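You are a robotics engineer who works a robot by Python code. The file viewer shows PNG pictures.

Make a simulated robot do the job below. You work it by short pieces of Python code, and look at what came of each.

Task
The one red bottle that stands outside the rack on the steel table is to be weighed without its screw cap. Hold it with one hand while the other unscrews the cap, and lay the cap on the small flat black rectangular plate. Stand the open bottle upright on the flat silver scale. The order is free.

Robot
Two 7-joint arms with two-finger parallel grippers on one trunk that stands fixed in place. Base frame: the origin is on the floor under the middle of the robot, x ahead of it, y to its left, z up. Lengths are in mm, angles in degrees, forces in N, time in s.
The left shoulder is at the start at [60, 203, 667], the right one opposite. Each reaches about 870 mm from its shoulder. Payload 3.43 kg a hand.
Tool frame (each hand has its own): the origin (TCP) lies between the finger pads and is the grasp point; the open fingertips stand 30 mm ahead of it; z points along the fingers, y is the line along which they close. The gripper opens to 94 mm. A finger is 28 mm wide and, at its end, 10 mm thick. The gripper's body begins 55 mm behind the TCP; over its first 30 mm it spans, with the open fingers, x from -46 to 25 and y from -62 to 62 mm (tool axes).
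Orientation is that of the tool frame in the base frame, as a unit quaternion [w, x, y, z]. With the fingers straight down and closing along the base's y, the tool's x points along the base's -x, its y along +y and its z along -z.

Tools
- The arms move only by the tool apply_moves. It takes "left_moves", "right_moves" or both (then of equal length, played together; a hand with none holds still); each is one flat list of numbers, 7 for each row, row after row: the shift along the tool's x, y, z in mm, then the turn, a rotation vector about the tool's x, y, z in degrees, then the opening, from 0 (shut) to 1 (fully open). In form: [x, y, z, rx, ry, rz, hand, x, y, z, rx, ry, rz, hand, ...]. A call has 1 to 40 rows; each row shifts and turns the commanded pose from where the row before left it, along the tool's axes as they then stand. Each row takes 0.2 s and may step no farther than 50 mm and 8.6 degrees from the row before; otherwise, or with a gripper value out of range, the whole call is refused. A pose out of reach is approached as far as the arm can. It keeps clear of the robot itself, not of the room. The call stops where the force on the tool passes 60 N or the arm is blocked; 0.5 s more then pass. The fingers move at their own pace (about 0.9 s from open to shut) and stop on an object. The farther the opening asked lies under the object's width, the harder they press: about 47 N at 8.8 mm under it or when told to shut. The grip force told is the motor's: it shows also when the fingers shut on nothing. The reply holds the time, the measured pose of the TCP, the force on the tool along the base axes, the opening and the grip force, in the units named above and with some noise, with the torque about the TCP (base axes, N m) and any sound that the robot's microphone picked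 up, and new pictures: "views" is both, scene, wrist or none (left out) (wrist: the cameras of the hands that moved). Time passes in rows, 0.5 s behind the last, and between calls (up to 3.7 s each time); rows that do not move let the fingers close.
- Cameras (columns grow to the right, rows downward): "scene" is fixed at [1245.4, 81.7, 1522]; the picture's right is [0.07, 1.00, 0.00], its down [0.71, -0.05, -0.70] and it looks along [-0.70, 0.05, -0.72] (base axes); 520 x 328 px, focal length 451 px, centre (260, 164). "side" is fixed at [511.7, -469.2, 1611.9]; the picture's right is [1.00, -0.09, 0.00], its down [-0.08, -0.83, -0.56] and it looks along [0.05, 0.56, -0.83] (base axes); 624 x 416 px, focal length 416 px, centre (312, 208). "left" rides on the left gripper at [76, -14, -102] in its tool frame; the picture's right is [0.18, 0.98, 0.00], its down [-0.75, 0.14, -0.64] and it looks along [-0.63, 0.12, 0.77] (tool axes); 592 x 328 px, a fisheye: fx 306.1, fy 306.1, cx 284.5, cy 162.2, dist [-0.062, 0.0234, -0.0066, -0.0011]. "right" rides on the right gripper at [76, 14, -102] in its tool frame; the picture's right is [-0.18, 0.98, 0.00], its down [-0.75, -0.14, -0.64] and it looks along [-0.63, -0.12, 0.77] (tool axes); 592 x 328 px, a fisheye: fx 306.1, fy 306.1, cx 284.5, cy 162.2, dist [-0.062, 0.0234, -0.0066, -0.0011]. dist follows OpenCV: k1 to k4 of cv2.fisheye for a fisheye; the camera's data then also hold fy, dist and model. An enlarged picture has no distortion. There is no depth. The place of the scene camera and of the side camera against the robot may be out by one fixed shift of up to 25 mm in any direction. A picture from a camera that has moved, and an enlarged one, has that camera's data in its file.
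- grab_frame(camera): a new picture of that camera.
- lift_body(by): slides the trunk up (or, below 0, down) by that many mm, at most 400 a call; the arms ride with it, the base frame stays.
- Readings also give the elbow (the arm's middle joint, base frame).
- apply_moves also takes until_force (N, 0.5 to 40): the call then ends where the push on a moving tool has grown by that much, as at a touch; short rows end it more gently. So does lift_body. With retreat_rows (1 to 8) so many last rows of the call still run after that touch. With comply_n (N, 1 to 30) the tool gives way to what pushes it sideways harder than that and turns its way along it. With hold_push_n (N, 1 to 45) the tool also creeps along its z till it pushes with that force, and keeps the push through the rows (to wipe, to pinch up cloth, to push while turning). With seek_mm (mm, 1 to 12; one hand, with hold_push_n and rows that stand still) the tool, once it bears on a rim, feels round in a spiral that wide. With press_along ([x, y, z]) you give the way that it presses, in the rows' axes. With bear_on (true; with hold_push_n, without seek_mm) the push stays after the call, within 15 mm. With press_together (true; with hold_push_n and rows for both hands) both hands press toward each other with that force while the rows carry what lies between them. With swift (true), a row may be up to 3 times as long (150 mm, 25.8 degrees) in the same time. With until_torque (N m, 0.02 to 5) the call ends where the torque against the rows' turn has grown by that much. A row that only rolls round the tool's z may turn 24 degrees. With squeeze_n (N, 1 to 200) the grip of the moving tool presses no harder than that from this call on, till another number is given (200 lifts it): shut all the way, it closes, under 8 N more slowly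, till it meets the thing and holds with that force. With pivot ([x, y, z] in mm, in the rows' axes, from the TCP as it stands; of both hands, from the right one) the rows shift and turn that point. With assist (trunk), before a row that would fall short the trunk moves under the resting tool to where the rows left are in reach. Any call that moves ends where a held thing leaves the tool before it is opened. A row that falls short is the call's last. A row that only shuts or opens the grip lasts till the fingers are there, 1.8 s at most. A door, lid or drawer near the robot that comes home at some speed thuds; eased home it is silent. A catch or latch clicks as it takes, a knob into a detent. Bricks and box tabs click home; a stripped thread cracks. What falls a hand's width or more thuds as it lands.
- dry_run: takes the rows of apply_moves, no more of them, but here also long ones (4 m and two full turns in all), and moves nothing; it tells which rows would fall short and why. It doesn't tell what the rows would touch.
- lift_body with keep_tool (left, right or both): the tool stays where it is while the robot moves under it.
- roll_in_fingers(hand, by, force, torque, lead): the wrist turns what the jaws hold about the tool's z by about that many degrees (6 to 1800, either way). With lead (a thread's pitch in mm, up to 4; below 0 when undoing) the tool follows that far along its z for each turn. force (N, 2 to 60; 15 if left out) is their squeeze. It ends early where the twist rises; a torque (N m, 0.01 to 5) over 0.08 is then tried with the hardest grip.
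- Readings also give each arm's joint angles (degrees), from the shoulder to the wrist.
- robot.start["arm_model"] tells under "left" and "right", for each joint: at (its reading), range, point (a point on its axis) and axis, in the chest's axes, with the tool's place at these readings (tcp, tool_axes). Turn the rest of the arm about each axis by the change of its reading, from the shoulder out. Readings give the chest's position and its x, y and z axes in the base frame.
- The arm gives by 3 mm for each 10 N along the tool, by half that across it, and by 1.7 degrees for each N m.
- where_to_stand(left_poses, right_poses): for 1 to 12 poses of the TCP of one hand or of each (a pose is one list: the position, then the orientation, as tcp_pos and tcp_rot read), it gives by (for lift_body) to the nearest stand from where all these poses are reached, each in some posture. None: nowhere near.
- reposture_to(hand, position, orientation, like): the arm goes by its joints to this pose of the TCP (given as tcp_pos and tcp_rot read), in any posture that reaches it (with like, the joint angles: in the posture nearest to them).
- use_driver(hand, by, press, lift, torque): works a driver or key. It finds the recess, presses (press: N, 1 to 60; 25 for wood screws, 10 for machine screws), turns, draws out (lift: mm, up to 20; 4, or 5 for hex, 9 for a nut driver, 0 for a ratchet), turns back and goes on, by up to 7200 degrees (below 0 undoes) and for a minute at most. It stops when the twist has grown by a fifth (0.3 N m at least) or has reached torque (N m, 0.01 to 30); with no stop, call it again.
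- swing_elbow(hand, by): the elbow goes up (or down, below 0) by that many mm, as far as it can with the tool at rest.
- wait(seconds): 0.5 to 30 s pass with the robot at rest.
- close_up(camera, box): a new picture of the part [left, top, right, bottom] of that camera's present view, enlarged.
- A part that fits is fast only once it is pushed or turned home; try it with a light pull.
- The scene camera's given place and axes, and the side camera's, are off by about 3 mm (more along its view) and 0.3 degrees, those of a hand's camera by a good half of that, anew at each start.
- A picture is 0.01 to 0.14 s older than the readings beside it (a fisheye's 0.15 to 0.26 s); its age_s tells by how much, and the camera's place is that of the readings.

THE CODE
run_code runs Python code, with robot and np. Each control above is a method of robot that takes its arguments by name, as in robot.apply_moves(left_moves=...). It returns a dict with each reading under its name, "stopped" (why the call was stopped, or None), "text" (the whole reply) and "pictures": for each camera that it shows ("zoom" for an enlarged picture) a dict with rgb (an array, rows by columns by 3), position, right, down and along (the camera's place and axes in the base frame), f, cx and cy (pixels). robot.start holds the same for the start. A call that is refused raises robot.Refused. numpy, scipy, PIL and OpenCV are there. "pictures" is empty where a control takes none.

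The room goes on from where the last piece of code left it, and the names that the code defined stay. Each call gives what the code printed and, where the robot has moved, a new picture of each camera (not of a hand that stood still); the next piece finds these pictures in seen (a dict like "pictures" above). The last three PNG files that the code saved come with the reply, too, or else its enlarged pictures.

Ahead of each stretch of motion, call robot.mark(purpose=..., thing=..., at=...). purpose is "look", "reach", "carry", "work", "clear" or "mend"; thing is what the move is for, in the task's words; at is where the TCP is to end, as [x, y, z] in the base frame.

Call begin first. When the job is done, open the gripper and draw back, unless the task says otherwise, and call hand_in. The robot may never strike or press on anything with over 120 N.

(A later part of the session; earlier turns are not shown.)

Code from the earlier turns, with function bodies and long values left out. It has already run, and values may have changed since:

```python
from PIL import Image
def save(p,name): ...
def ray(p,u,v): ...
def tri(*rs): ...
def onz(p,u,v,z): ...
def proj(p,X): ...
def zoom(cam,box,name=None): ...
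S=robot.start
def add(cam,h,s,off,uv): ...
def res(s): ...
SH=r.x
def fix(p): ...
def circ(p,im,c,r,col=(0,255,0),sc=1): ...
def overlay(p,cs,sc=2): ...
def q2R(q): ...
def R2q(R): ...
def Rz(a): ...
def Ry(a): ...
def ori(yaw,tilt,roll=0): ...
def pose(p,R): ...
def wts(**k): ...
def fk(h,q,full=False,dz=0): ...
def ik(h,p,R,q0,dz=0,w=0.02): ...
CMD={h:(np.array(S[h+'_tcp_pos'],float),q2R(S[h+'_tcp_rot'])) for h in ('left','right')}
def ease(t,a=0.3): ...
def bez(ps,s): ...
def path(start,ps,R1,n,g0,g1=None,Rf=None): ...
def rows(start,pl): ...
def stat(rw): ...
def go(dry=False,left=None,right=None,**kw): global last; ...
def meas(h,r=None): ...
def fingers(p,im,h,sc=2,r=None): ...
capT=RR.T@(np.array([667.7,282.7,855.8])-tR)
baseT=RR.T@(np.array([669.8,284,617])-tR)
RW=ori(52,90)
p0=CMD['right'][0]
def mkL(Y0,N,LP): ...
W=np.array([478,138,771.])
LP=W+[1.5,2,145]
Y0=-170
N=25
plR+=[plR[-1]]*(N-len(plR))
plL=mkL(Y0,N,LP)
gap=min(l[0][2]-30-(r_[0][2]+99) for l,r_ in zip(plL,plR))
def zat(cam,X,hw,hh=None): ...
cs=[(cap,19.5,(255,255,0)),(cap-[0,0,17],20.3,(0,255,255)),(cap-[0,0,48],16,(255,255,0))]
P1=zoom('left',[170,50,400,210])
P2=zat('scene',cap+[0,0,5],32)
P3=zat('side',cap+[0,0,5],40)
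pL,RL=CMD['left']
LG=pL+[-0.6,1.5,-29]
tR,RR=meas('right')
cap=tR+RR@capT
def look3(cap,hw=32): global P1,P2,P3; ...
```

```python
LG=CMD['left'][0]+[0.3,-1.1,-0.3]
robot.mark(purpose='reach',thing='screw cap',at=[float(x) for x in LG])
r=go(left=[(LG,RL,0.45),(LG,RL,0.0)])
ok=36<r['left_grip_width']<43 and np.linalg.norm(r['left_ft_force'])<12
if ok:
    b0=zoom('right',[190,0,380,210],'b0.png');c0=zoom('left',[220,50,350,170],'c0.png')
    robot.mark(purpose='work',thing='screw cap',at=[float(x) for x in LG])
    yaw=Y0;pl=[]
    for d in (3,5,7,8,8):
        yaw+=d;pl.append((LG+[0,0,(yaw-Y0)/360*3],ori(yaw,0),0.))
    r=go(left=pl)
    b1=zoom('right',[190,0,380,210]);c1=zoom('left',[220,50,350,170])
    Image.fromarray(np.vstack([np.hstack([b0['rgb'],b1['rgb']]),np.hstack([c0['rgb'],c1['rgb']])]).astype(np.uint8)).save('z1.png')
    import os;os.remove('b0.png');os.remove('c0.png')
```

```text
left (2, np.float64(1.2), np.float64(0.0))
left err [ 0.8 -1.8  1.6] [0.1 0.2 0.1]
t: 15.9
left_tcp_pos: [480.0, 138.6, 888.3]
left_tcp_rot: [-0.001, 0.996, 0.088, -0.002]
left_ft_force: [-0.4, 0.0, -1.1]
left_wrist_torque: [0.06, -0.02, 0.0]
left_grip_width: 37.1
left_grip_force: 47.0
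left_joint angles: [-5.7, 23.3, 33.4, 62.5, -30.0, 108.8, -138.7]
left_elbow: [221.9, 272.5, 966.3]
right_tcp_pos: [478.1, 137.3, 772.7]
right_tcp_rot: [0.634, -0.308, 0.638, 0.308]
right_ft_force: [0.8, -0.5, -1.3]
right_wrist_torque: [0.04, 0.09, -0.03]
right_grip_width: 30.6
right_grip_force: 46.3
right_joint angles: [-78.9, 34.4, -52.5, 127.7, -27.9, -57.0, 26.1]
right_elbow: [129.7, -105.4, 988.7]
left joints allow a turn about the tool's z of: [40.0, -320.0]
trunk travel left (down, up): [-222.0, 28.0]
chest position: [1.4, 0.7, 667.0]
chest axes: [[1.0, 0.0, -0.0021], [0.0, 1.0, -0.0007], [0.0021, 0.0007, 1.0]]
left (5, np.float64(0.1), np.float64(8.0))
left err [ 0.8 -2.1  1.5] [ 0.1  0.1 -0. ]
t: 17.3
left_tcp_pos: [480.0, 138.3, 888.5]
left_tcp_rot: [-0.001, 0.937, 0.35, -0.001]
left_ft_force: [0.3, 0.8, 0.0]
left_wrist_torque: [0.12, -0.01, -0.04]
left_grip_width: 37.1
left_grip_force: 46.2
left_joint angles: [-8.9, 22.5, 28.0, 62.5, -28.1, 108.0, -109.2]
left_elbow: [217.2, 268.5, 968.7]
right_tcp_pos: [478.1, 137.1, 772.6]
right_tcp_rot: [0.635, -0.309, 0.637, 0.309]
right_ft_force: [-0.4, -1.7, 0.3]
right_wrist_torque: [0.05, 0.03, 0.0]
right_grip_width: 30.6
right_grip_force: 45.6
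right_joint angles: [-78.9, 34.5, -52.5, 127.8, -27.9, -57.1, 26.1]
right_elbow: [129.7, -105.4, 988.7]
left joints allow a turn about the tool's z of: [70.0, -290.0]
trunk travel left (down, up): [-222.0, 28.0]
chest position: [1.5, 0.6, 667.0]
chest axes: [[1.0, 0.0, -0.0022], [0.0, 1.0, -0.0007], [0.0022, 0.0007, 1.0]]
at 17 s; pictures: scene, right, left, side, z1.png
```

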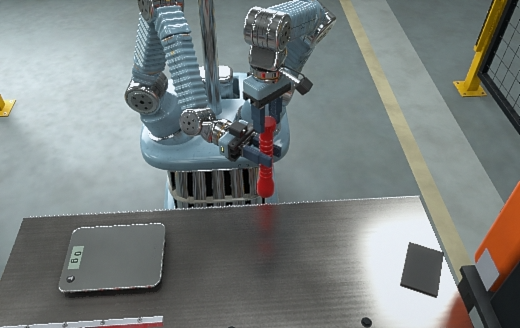

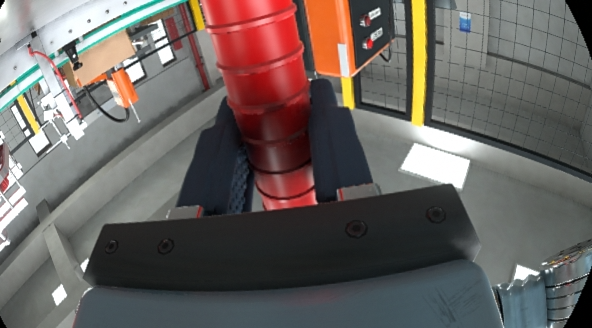

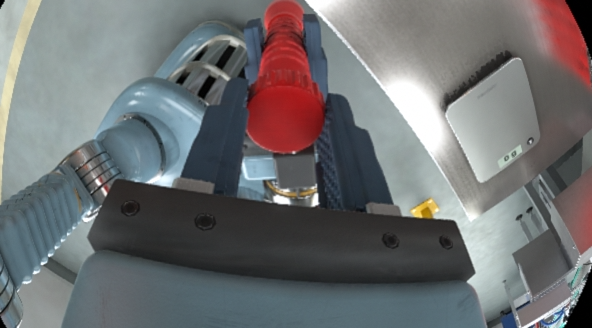

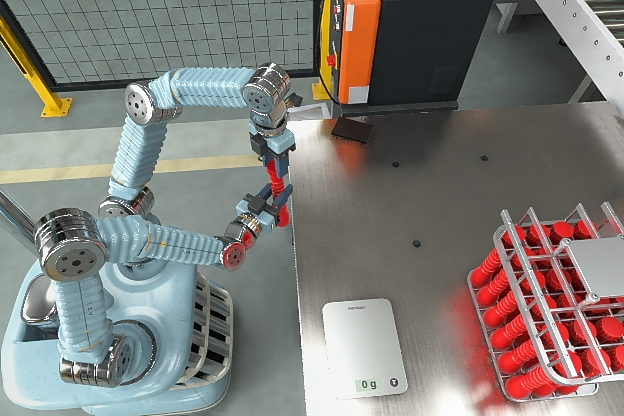

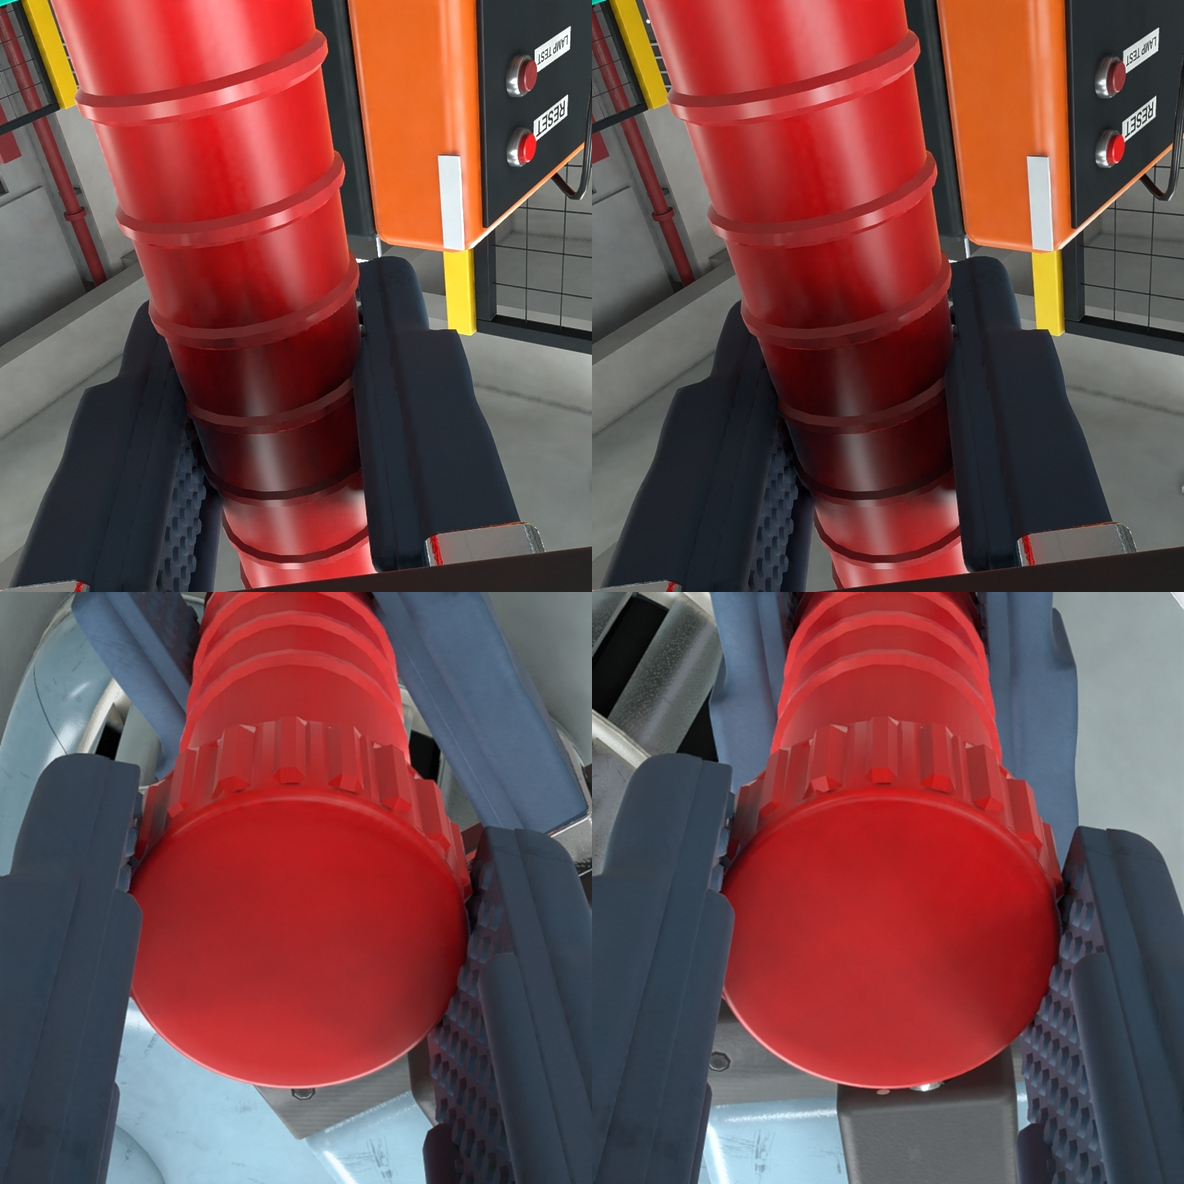

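```python
def stroke(ds,extra):
    p,R=CMD['left'];pl=[];a=0;T=sum(ds)
    for d in ds:
        a+=d;pl.append((p+[0,0,a/360*3+extra*a/T],Rz(a)@R,0.))
    return pl
ds=[8,13]+[17]*14+[12,6]
robot.mark(purpose='work',thing='screw cap',at=[float(x) for x in CMD['left'][0]+[0,0,4]])
try:
    r=go(left=stroke(ds,1.5))
except robot.Refused as e:
    print('refused',e);ds=[8.4]*33
    r=go(left=stroke(ds,1.5))
yaw+=sum(ds);print(yaw)
tR,RR=meas('right');cap=tR+RR@capT;look3(cap)
```

```text
left (18, np.float64(0.2), np.float64(17.0))
left err [ 0.5 -1.1 -0.5] [0.3 0.  0.3]
t: 21.3
left_tcp_pos: [479.7, 139.3, 890.3]
left_tcp_rot: [-0.002, 0.934, -0.356, -0.001]
left_ft_force: [-1.4, 1.4, -1.1]
left_wrist_torque: [0.18, 0.02, -0.01]
left_grip_width: 37.1
left_grip_force: 47.0
left_joint angles: [-37.2, 21.7, -16.8, 61.7, -13.1, 104.5, 156.9]
left_elbow: [189.9, 227.1, 984.6]
right_tcp_pos: [479.1, 135.9, 773.7]
right_tcp_rot: [0.634, -0.309, 0.638, 0.31]
right_ft_force: [0.7, -2.6, 0.3]
right_wrist_torque: [0.08, 0.12, 0.07]
right_grip_width: 30.6
right_grip_force: 46.5
right_joint angles: [-78.8, 34.3, -52.5, 127.7, -28.0, -56.9, 26.3]
right_elbow: [129.9, -106.7, 990.3]
left joints allow a turn about the tool's z of: [340.0, -20.0]
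trunk travel left (down, up): [-222.0, 28.0]
chest position: [1.4, 0.6, 667.0]
chest axes: [[1.0, 0.0, -0.0021], [0.0, 1.0, -0.0006], [0.0021, 0.0006, 1.0]]
138
at 21 s; pictures: scene, right, left, side, z1.png, z2.png, z3.png
```

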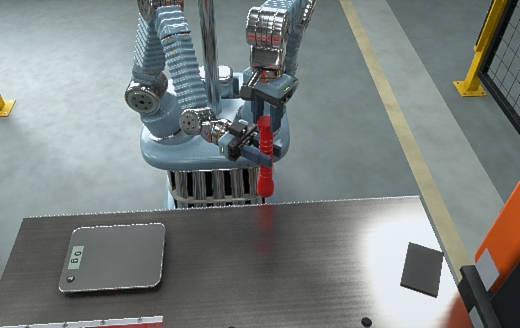

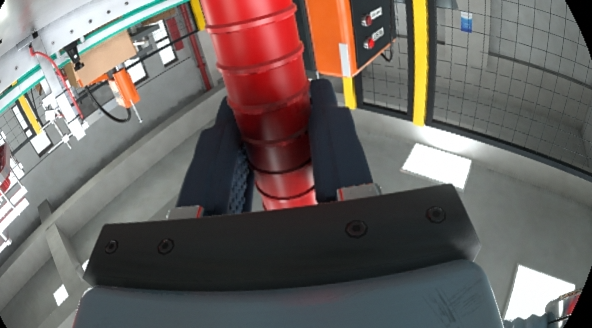

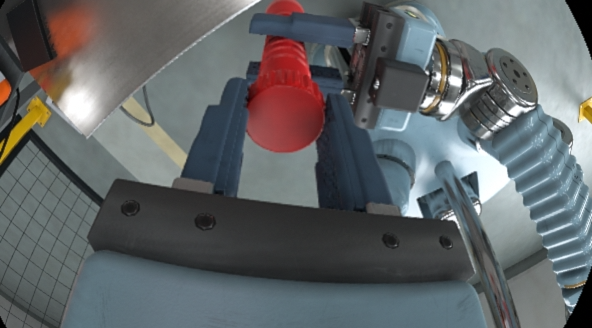

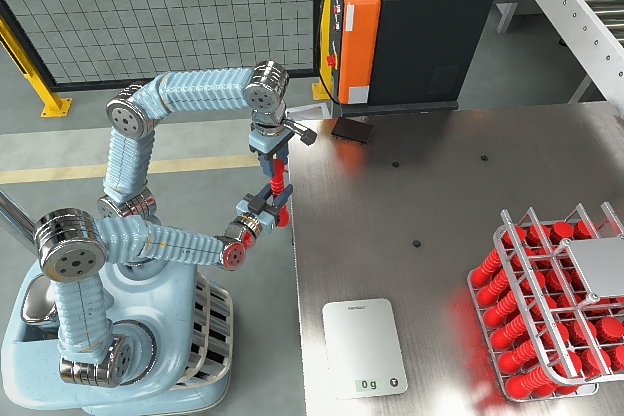

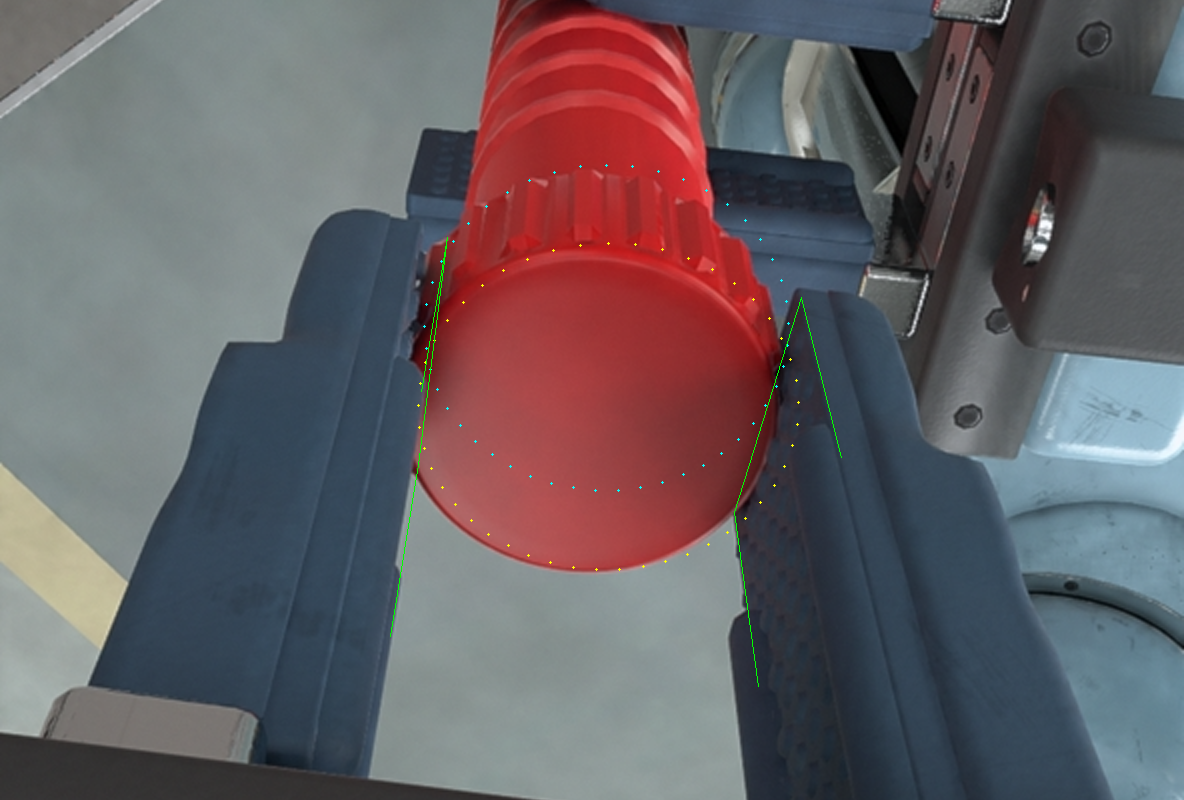

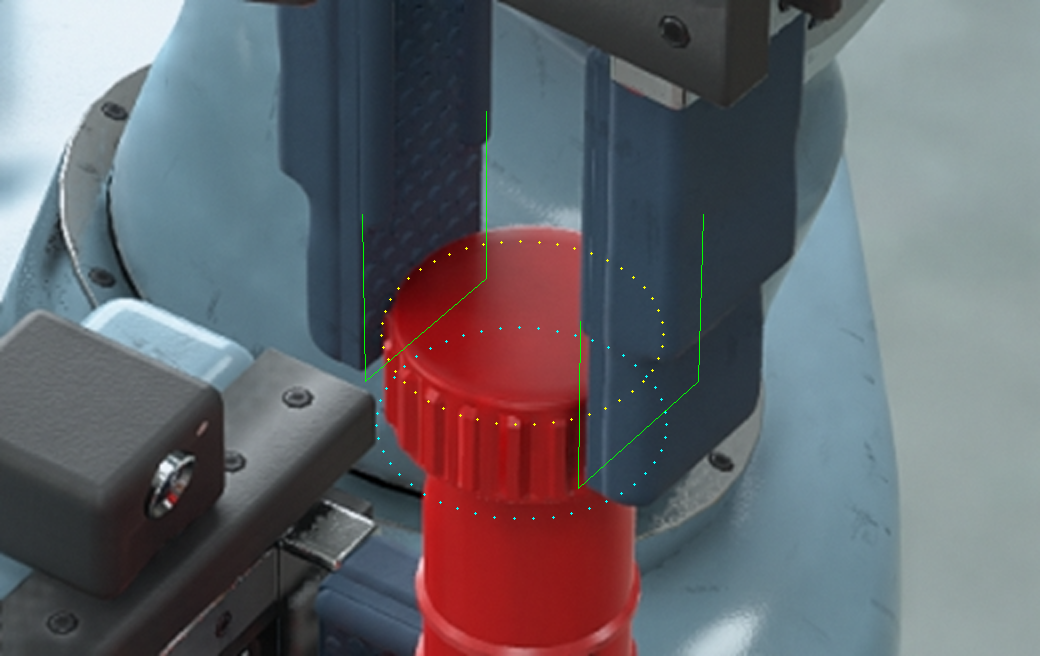

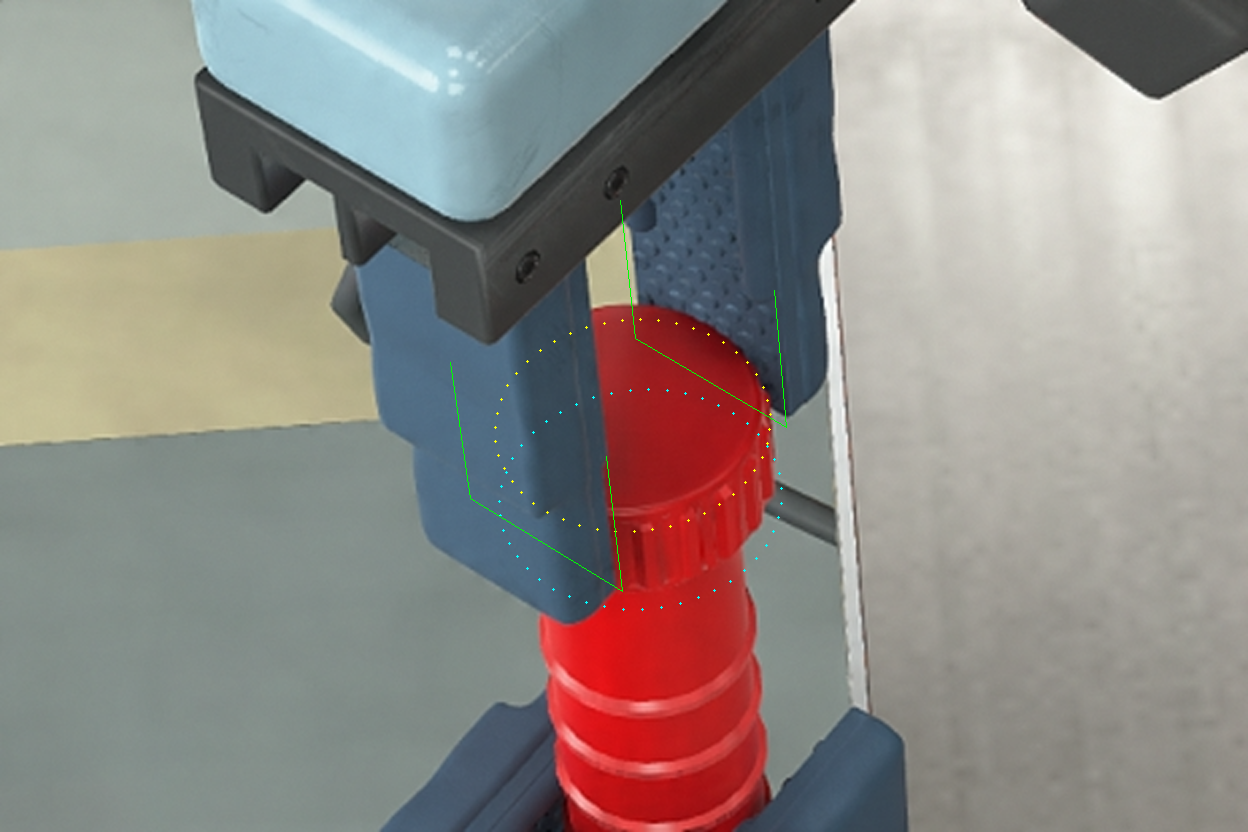

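```python
pS,RS=CMD['left']
robot.mark(purpose='work',thing='screw cap',at=[float(x) for x in pS+[0,0,18]])
r=go(left=[(pS+[0,0,z],RS,0.) for z in (1.5,3,4.5,6,9,13,18)],until_force=5)
tR,RR=meas('right');cap=tR+RR@capT;look3(cap)
```

```text
left (7, np.float64(5.0), np.float64(0.0))
left err [  0.6   0.  -16.6] [0.1 0.1 0.2]
t: 22.7
left_tcp_pos: [479.8, 140.4, 892.2]
left_tcp_rot: [-0.001, 0.934, -0.357, -0.001]
left_ft_force: [0.4, 1.5, -0.4]
left_wrist_torque: [0.08, -0.03, 0.01]
left_grip_width: 37.1
left_grip_force: 47.0
left_joint angles: [-37.2, 21.9, -16.8, 61.3, -13.2, 104.8, 156.7]
left_elbow: [195.1, 222.7, 983.7]
right_tcp_pos: [478.3, 136.5, 774.2]
right_tcp_rot: [0.634, -0.308, 0.638, 0.31]
right_ft_force: [0.2, -0.8, -0.7]
right_wrist_torque: [0.03, -0.07, 0.0]
right_grip_width: 30.6
right_grip_force: 45.6
right_joint angles: [-78.9, 34.2, -52.5, 127.6, -28.0, -56.8, 26.3]
right_elbow: [129.9, -106.7, 990.3]
left joints allow a turn about the tool's z of: [340.0, -20.0]
trunk travel left (down, up): [-222.0, 28.0]
chest position: [1.4, 0.6, 667.1]
chest axes: [[1.0, 0.0, -0.0021], [0.0, 1.0, -0.0006], [0.0021, 0.0006, 1.0]]
stopped in row 4 (left hand): the force on the tool changed by as much as was asked; the commanded pose now lies on the row's line, as far along as the tool got
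at 23 s; pictures: scene, right, side, z1.png, z2.png, z3.png
```

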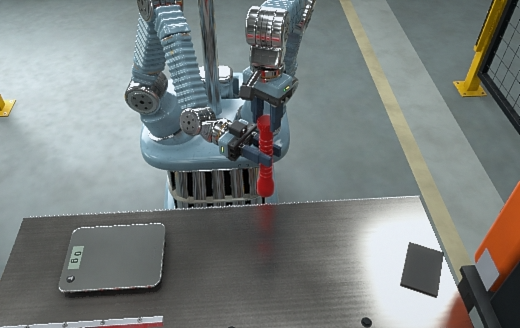

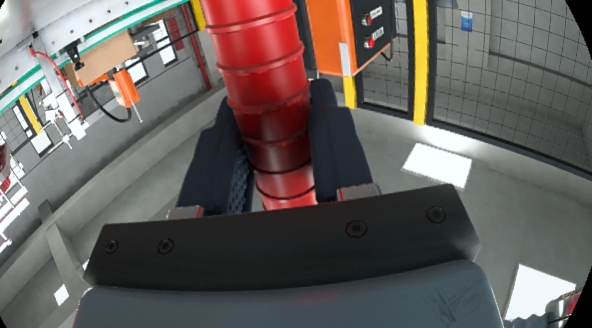

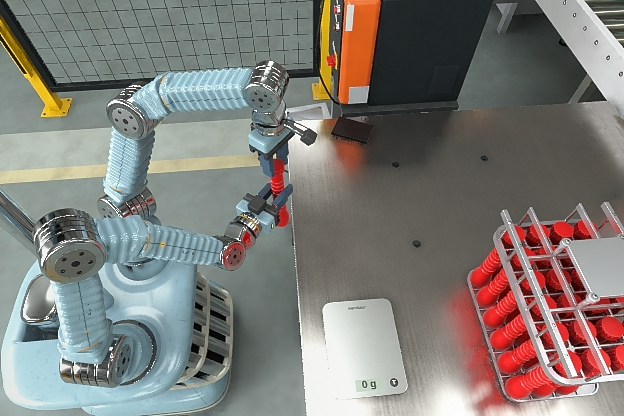

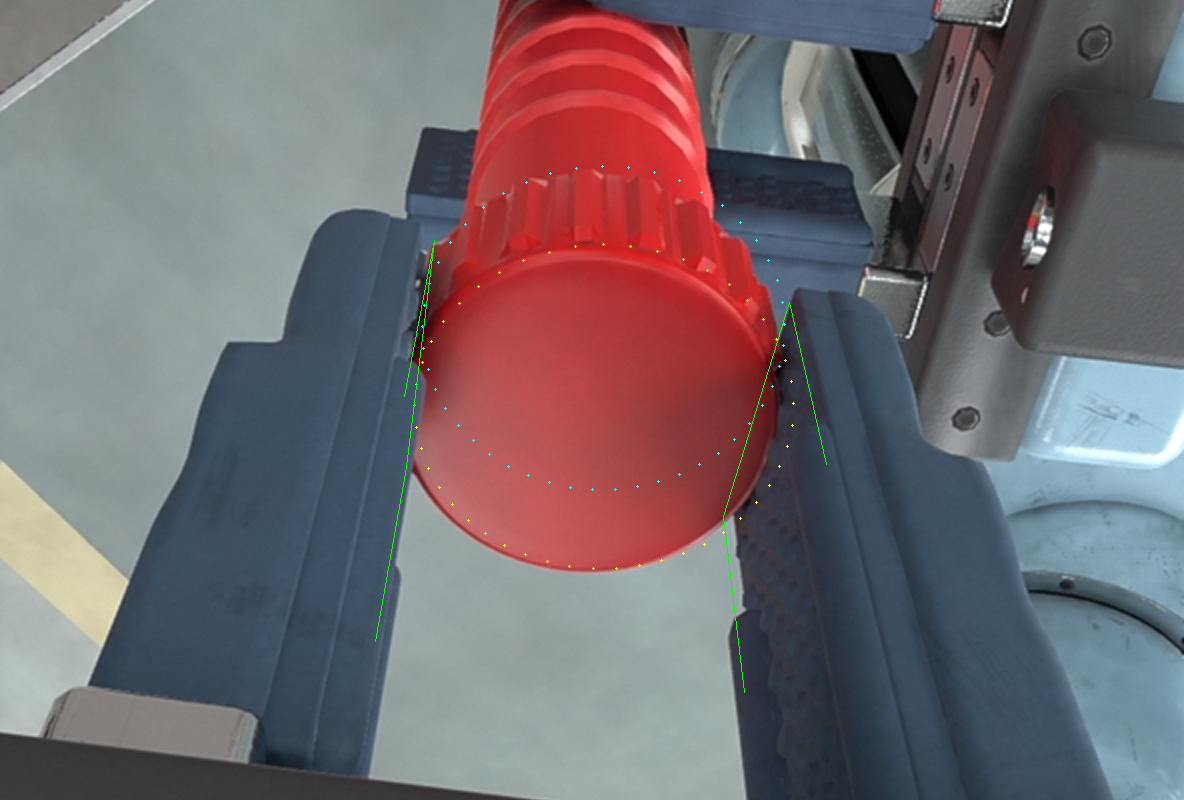

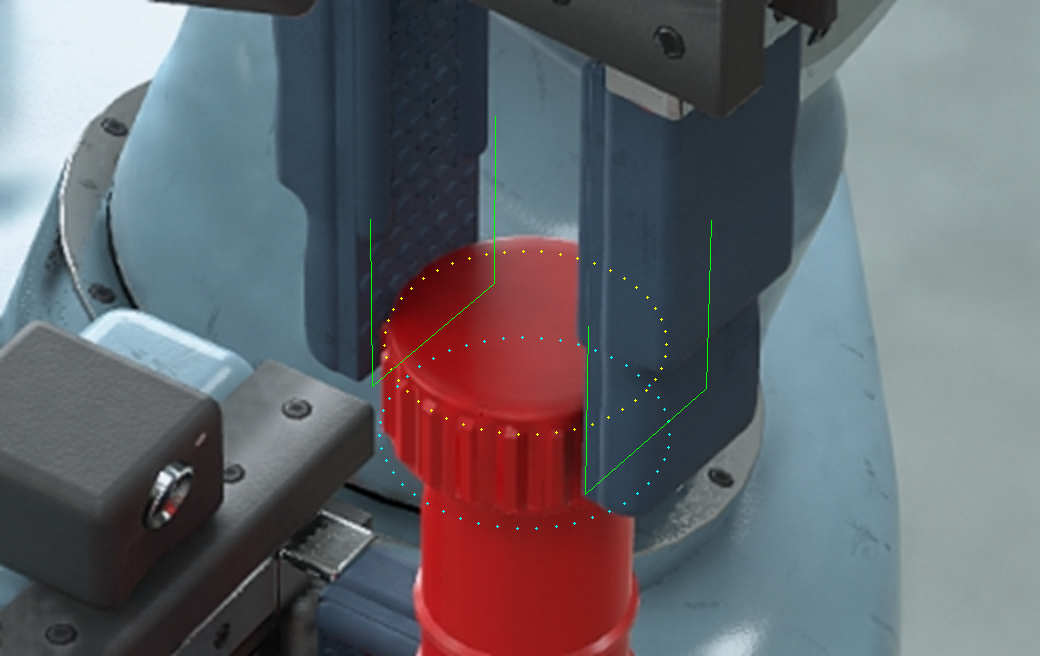

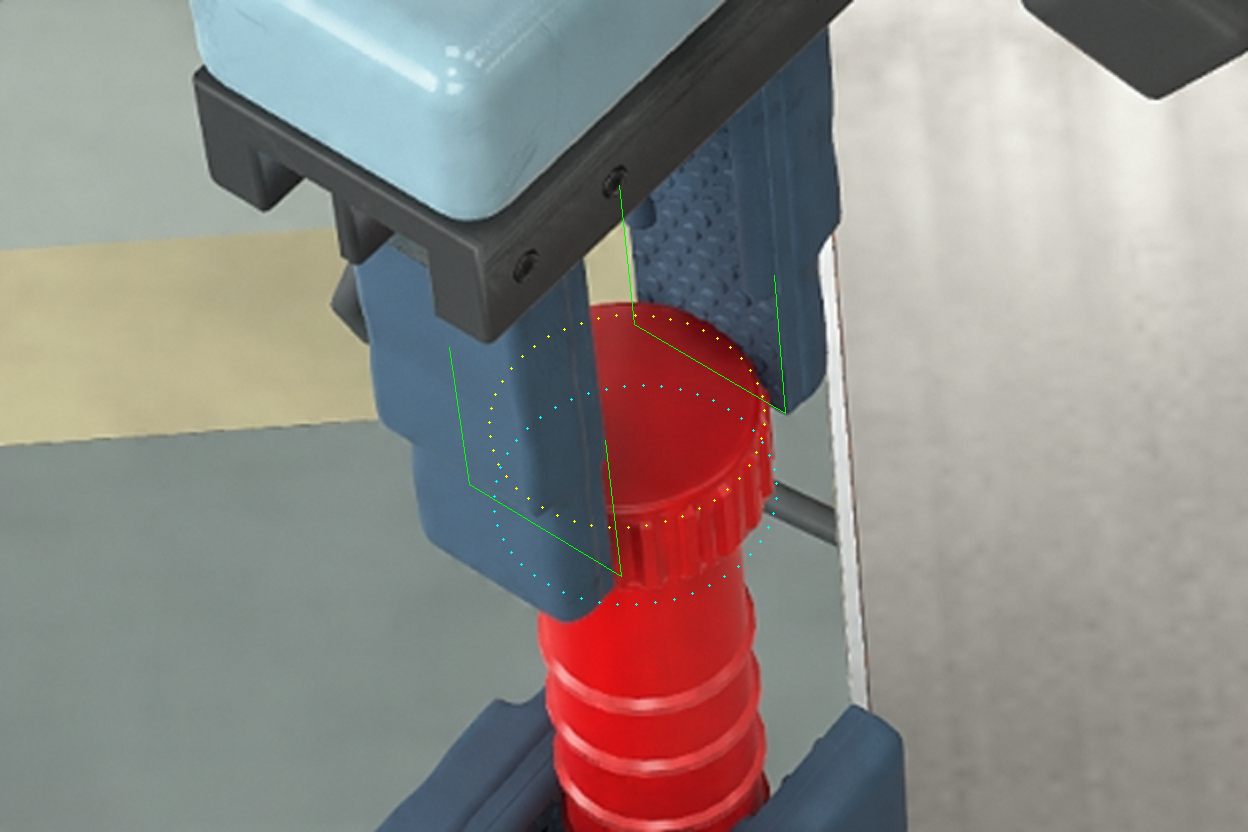

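```python
pS2=np.array([pS[0],pS[1],891.5]);CMD['left']=(pS2,RS)
robot.mark(purpose='work',thing='screw cap',at=[float(x) for x in pS2])
back=[12]+[23.5]*12+[10];pl=[(pS2,RS,0.54)];a=0
for d in back:
    a-=d;pl.append((pS2+[0,0,a/304*1.0],Rz(a)@RS,0.54))
pl.append((pl[-1][0],pl[-1][1],0.))
r=go(left=pl);yaw+=a;print(yaw)
if 36<r['left_grip_width']<40 and np.linalg.norm(r['left_ft_force'])<7:
    ds=[8,14]+[19]*14+[11,5]
    robot.mark(purpose='work',thing='screw cap',at=[float(x) for x in CMD['left'][0]+[0,0,5]])
    r=go(left=stroke(ds,2.5));yaw+=sum(ds);print(yaw)
tR,RR=meas('right');cap=tR+RR@capT;look3(cap)
```

```text
left (16, np.float64(0.1), np.float64(23.5))
left err [-0.7 -3.4  0.6] [-0.1  0.2 -0.1]
t: 27.3
left_tcp_pos: [478.5, 137.0, 891.1]
left_tcp_rot: [0.001, 0.993, 0.121, -0.002]
left_ft_force: [0.6, -0.3, 1.7]
left_wrist_torque: [0.04, -0.01, 0.0]
left_grip_width: 37.6
left_grip_force: 47.0
left_joint angles: [-7.9, 22.8, 29.9, 62.0, -28.6, 108.6, -135.8]
left_elbow: [218.3, 266.0, 969.5]
right_tcp_pos: [478.3, 136.6, 774.2]
right_tcp_rot: [0.633, -0.31, 0.638, 0.31]
right_ft_force: [-0.4, 0.0, -0.9]
right_wrist_torque: [-0.08, -0.02, -0.02]
right_grip_width: 30.6
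right_grip_force: 45.8
right_joint angles: [-78.9, 34.2, -52.5, 127.6, -28.1, -56.5, 26.3]
right_elbow: [130.5, -107.7, 989.4]
left joints allow a turn about the tool's z of: [40.0, -320.0]
trunk travel left (down, up): [-222.0, 28.0]
chest position: [1.4, 0.7, 667.0]
chest axes: [[1.0, 0.0, -0.0021], [0.0, 1.0, -0.0007], [0.0021, 0.0007, 1.0]]
-166.0
left (18, np.float64(0.3), np.float64(19.0))
left err [-0.1 -1.1 -0.2] [ 0.   0.  -0.1]
t: 31.3
left_tcp_pos: [479.1, 139.3, 895.3]
left_tcp_rot: [0.0, 0.933, -0.359, 0.0]
left_ft_force: [0.7, -0.3, 0.2]
left_wrist_torque: [-0.04, -0.01, 0.03]
left_grip_width: 37.6
left_grip_force: 47.0
left_joint angles: [-38.8, 22.0, -19.3, 60.7, -12.2, 105.2, 155.7]
left_elbow: [192.5, 219.9, 987.5]
right_tcp_pos: [478.3, 136.5, 774.5]
right_tcp_rot: [0.633, -0.309, 0.638, 0.311]
right_ft_force: [0.4, -0.8, 0.0]
right_wrist_torque: [0.0, 0.03, 0.04]
right_grip_width: 30.5
right_grip_force: 45.8
right_joint angles: [-78.9, 34.1, -52.5, 127.6, -28.0, -56.6, 26.3]
right_elbow: [130.5, -107.7, 989.4]
left joints allow a turn about the tool's z of: [340.0, -20.0]
trunk travel left (down, up): [-222.0, 28.0]
chest position: [1.4, 0.6, 667.0]
chest axes: [[1.0, 0.0, -0.002], [0.0, 1.0, -0.0006], [0.002, 0.0006, 1.0]]
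138.0
at 31 s; pictures: scene, right, left, side, z1.png, z2.png, z3.png
```

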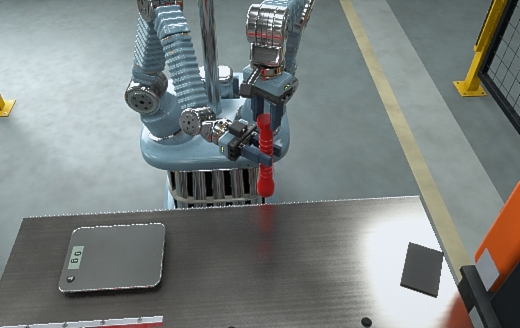

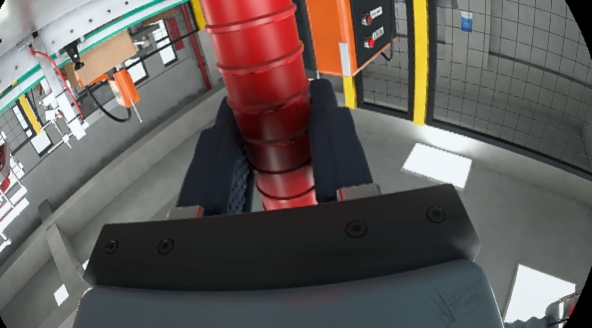

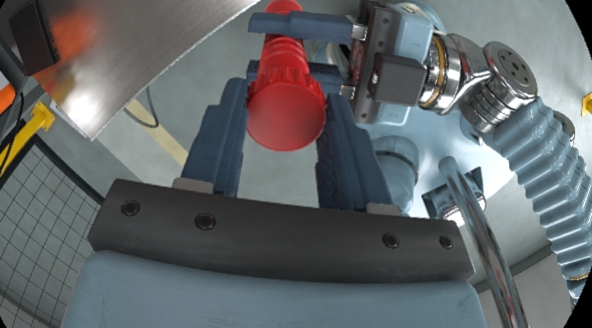

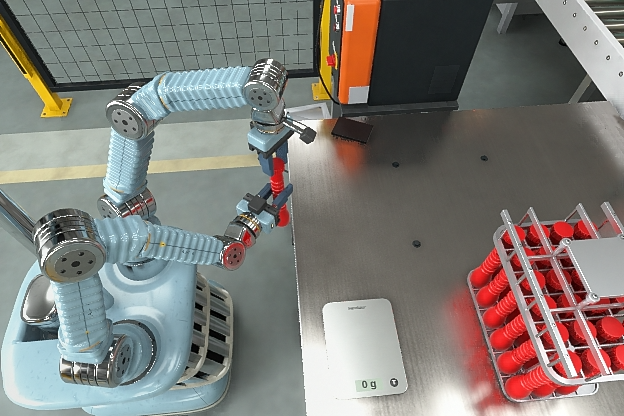

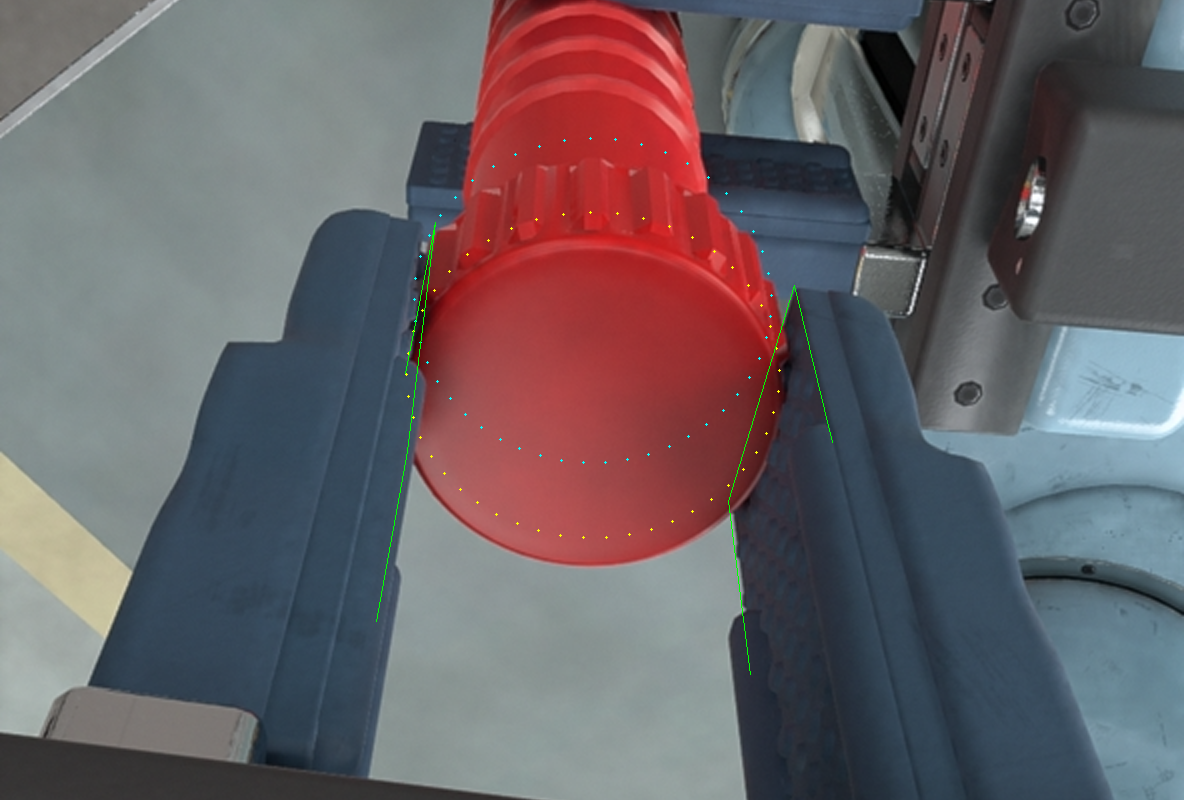

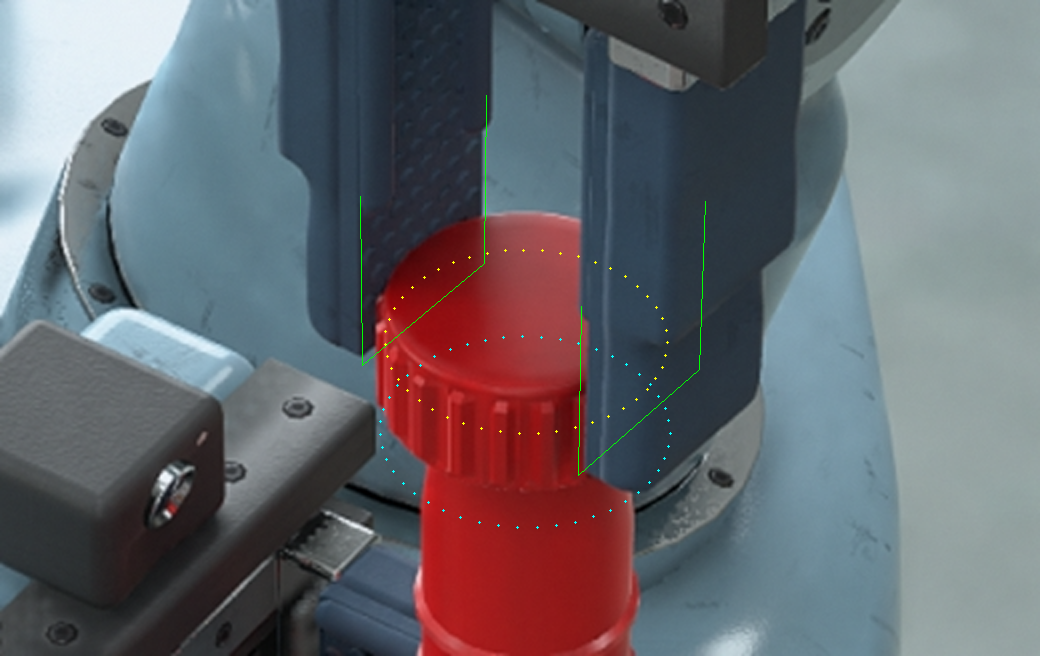

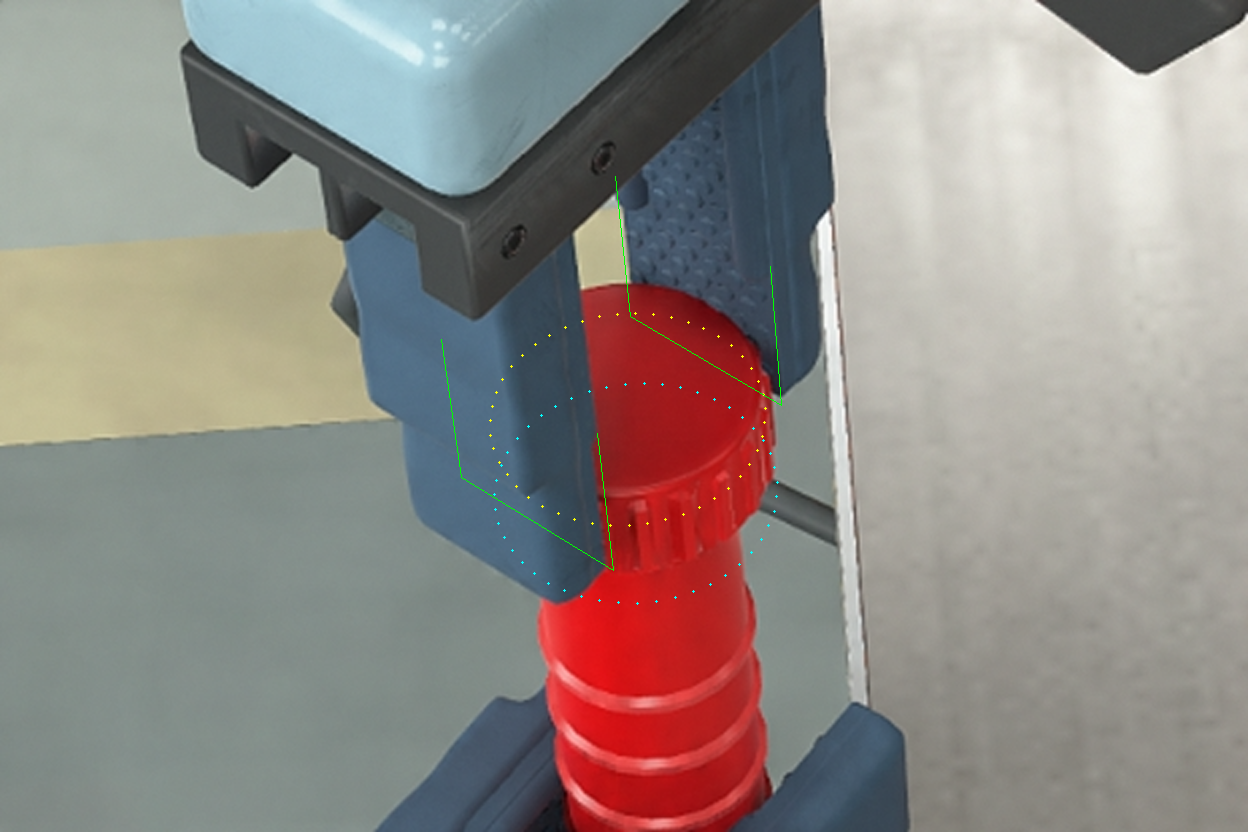

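```python
PC=np.array([728.,474.,630.]);PLONG=np.array([0.893,-0.45,0]);PSH=np.array([0.45,0.893,0])
def to_plate(start,c,t,hover,n=20):
    R=ori(22,t);e=c+[0,0,19.5*np.sin(np.radians(t))+hover]-35.5*R[:,2]
    p=start[0]
    return path(start,[p+[40,70,8],e+[-25,-35,130],e],R,n,0.,Rf=lambda s:ori(22,t*s,(138-22)*(1-s)))
pS,RS=CMD['left'];up=[(pS+[0,0,15],RS,0.)]
for name,c in (('mid',PC),('near',PC-18*PLONG-4*PSH)):
    for t in (12,15,18,21,24):
        print(name,c,t);go(dry=True,left=up+to_plate(up[0][:2],c,t,0))
```

```text
mid [728. 474. 630.] 12
left (21, np.float64(42.1), np.float64(8.3))
left hand would fall short: row 12, 13, 14 (row 12: the arm is stretched; short by 4.0 mm and 1.0 degrees; no clear posture reaches the last pose from here; it does with the tool turned by [11.0, -28.0, 0.0] degrees about the base axes; with assist the robot looks for a place from which the rows are in reach)
mid [728. 474. 630.] 15
left (21, np.float64(42.0), np.float64(8.4))
left hand would fall short: row 13, 14, 16 (row 13: the arm is stretched; short by 11.0 mm and 2.0 degrees; no clear posture reaches the last pose from here; it does with the tool turned by [11.0, -28.0, 0.0] degrees about the base axes; with assist the robot looks for a place from which the rows are in reach)
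mid [728. 474. 630.] 18
left (21, np.float64(41.8), np.float64(8.4))
left hand would fall short: row 14, 15 (row 14: the arm is stretched; short by 11.0 mm and 2.0 degrees; no clear posture reaches the last pose from here; it does with the tool turned by [27.0, -12.0, 7.0] degrees about the base axes; with assist the robot looks for a place from which the rows are in reach)
mid [728. 474. 630.] 21
left (21, np.float64(41.6), np.float64(8.4))
left hand would fall short: row 16 (row 16: the arm is stretched; short by 22.0 mm and 5.0 degrees; another posture of the arm reaches the last pose; with assist the robot looks for a place from which the rows are in reach)
mid [728. 474. 630.] 24
left (21, np.float64(41.5), np.float64(8.5))
every row is in reach
near [710.1 478.5 630. ] 12
left (21, np.float64(41.5), np.float64(8.3))
left hand would fall short: row 14, 16 (row 14: the arm is stretched; short by 40.0 mm and 8.0 degrees; no clear posture reaches the last pose from here; it does with the tool turned by [27.0, -12.0, 4.0] degrees about the base axes; with assist the robot looks for a place from which the rows are in reach)
near [710.1 478.5 630. ] 15
left (21, np.float64(41.3), np.float64(8.4))
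left hand would fall short: row 15 (row 15: the arm is stretched; short by 40.0 mm and 8.0 degrees; no clear posture reaches the last pose from here; it does with the tool turned by [27.0, -12.0, 6.0] degrees about the base axes; with assist the robot looks for a place from which the rows are in reach)
near [710.1 478.5 630. ] 18
left (21, np.float64(41.2), np.float64(8.4))
left hand would fall short: row 17 (row 17: the arm is stretched; short by 9.0 mm and 2.0 degrees; another posture of the arm reaches the last pose; with assist the robot looks for a place from which the rows are in reach)
near [710.1 478.5 630. ] 21
left (21, np.float64(41.0), np.float64(8.4))
every row is in reach
near [710.1 478.5 630. ] 24
left (21, np.float64(40.9), np.float64(8.5))
every row is in reach
at 31 s; pictures: scene, side
```

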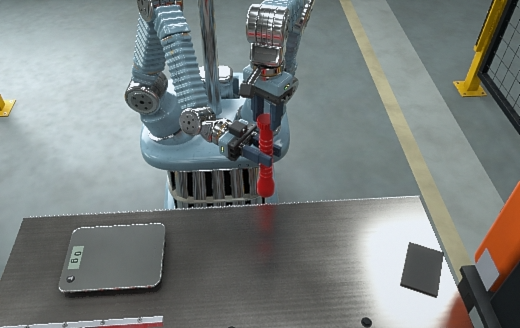

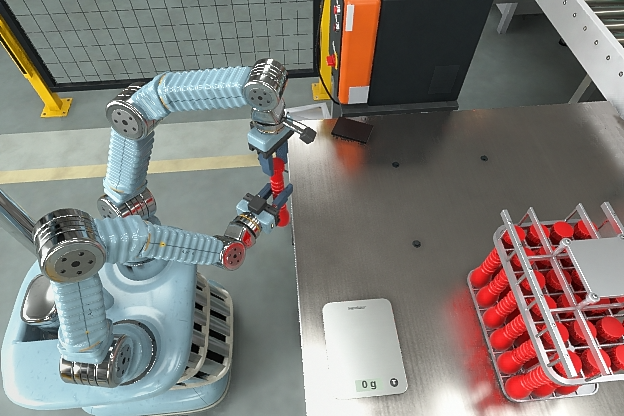

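```python
robot.mark(purpose='carry',thing='screw cap',at=[float(x) for x in pS+[0,0,18]])
r=go(left=[(pS+[0,0,z],RS,0.) for z in (2,5,9,14,18)],until_force=5)
tR,RR=meas('right');cap=tR+RR@capT;look3(cap)
```

```text
left (5, np.float64(5.0), np.float64(0.0))
left err [-1.  -2.1  1.2] [ 0.   0.  -0.2]
t: 32.7
left_tcp_pos: [478.2, 138.3, 914.7]
left_tcp_rot: [0.0, 0.933, -0.36, 0.0]
left_ft_force: [-0.6, -0.7, -0.1]
left_wrist_torque: [0.02, 0.01, 0.0]
left_grip_width: 37.6
left_grip_force: 46.8
left_joint angles: [-38.6, 23.9, -19.2, 54.5, -11.9, 109.5, 155.0]
left_elbow: [199.8, 215.5, 980.3]
right_tcp_pos: [478.3, 136.4, 774.5]
right_tcp_rot: [0.633, -0.308, 0.638, 0.31]
right_ft_force: [-0.1, -0.8, -0.9]
right_wrist_torque: [0.03, -0.02, -0.01]
right_grip_width: 30.5
right_grip_force: 45.7
right_joint angles: [-78.9, 34.1, -52.5, 127.6, -28.0, -56.6, 26.3]
right_elbow: [130.5, -107.7, 989.4]
left joints allow a turn about the tool's z of: [340.0, -20.0]
trunk travel left (down, up): [-222.0, 28.0]
chest position: [1.4, 0.6, 667.0]
chest axes: [[1.0, 0.0, -0.0021], [0.0, 1.0, -0.0005], [0.0021, 0.0005, 1.0]]
at 33 s; pictures: scene, left, side, z1.png, z2.png, z3.png
```

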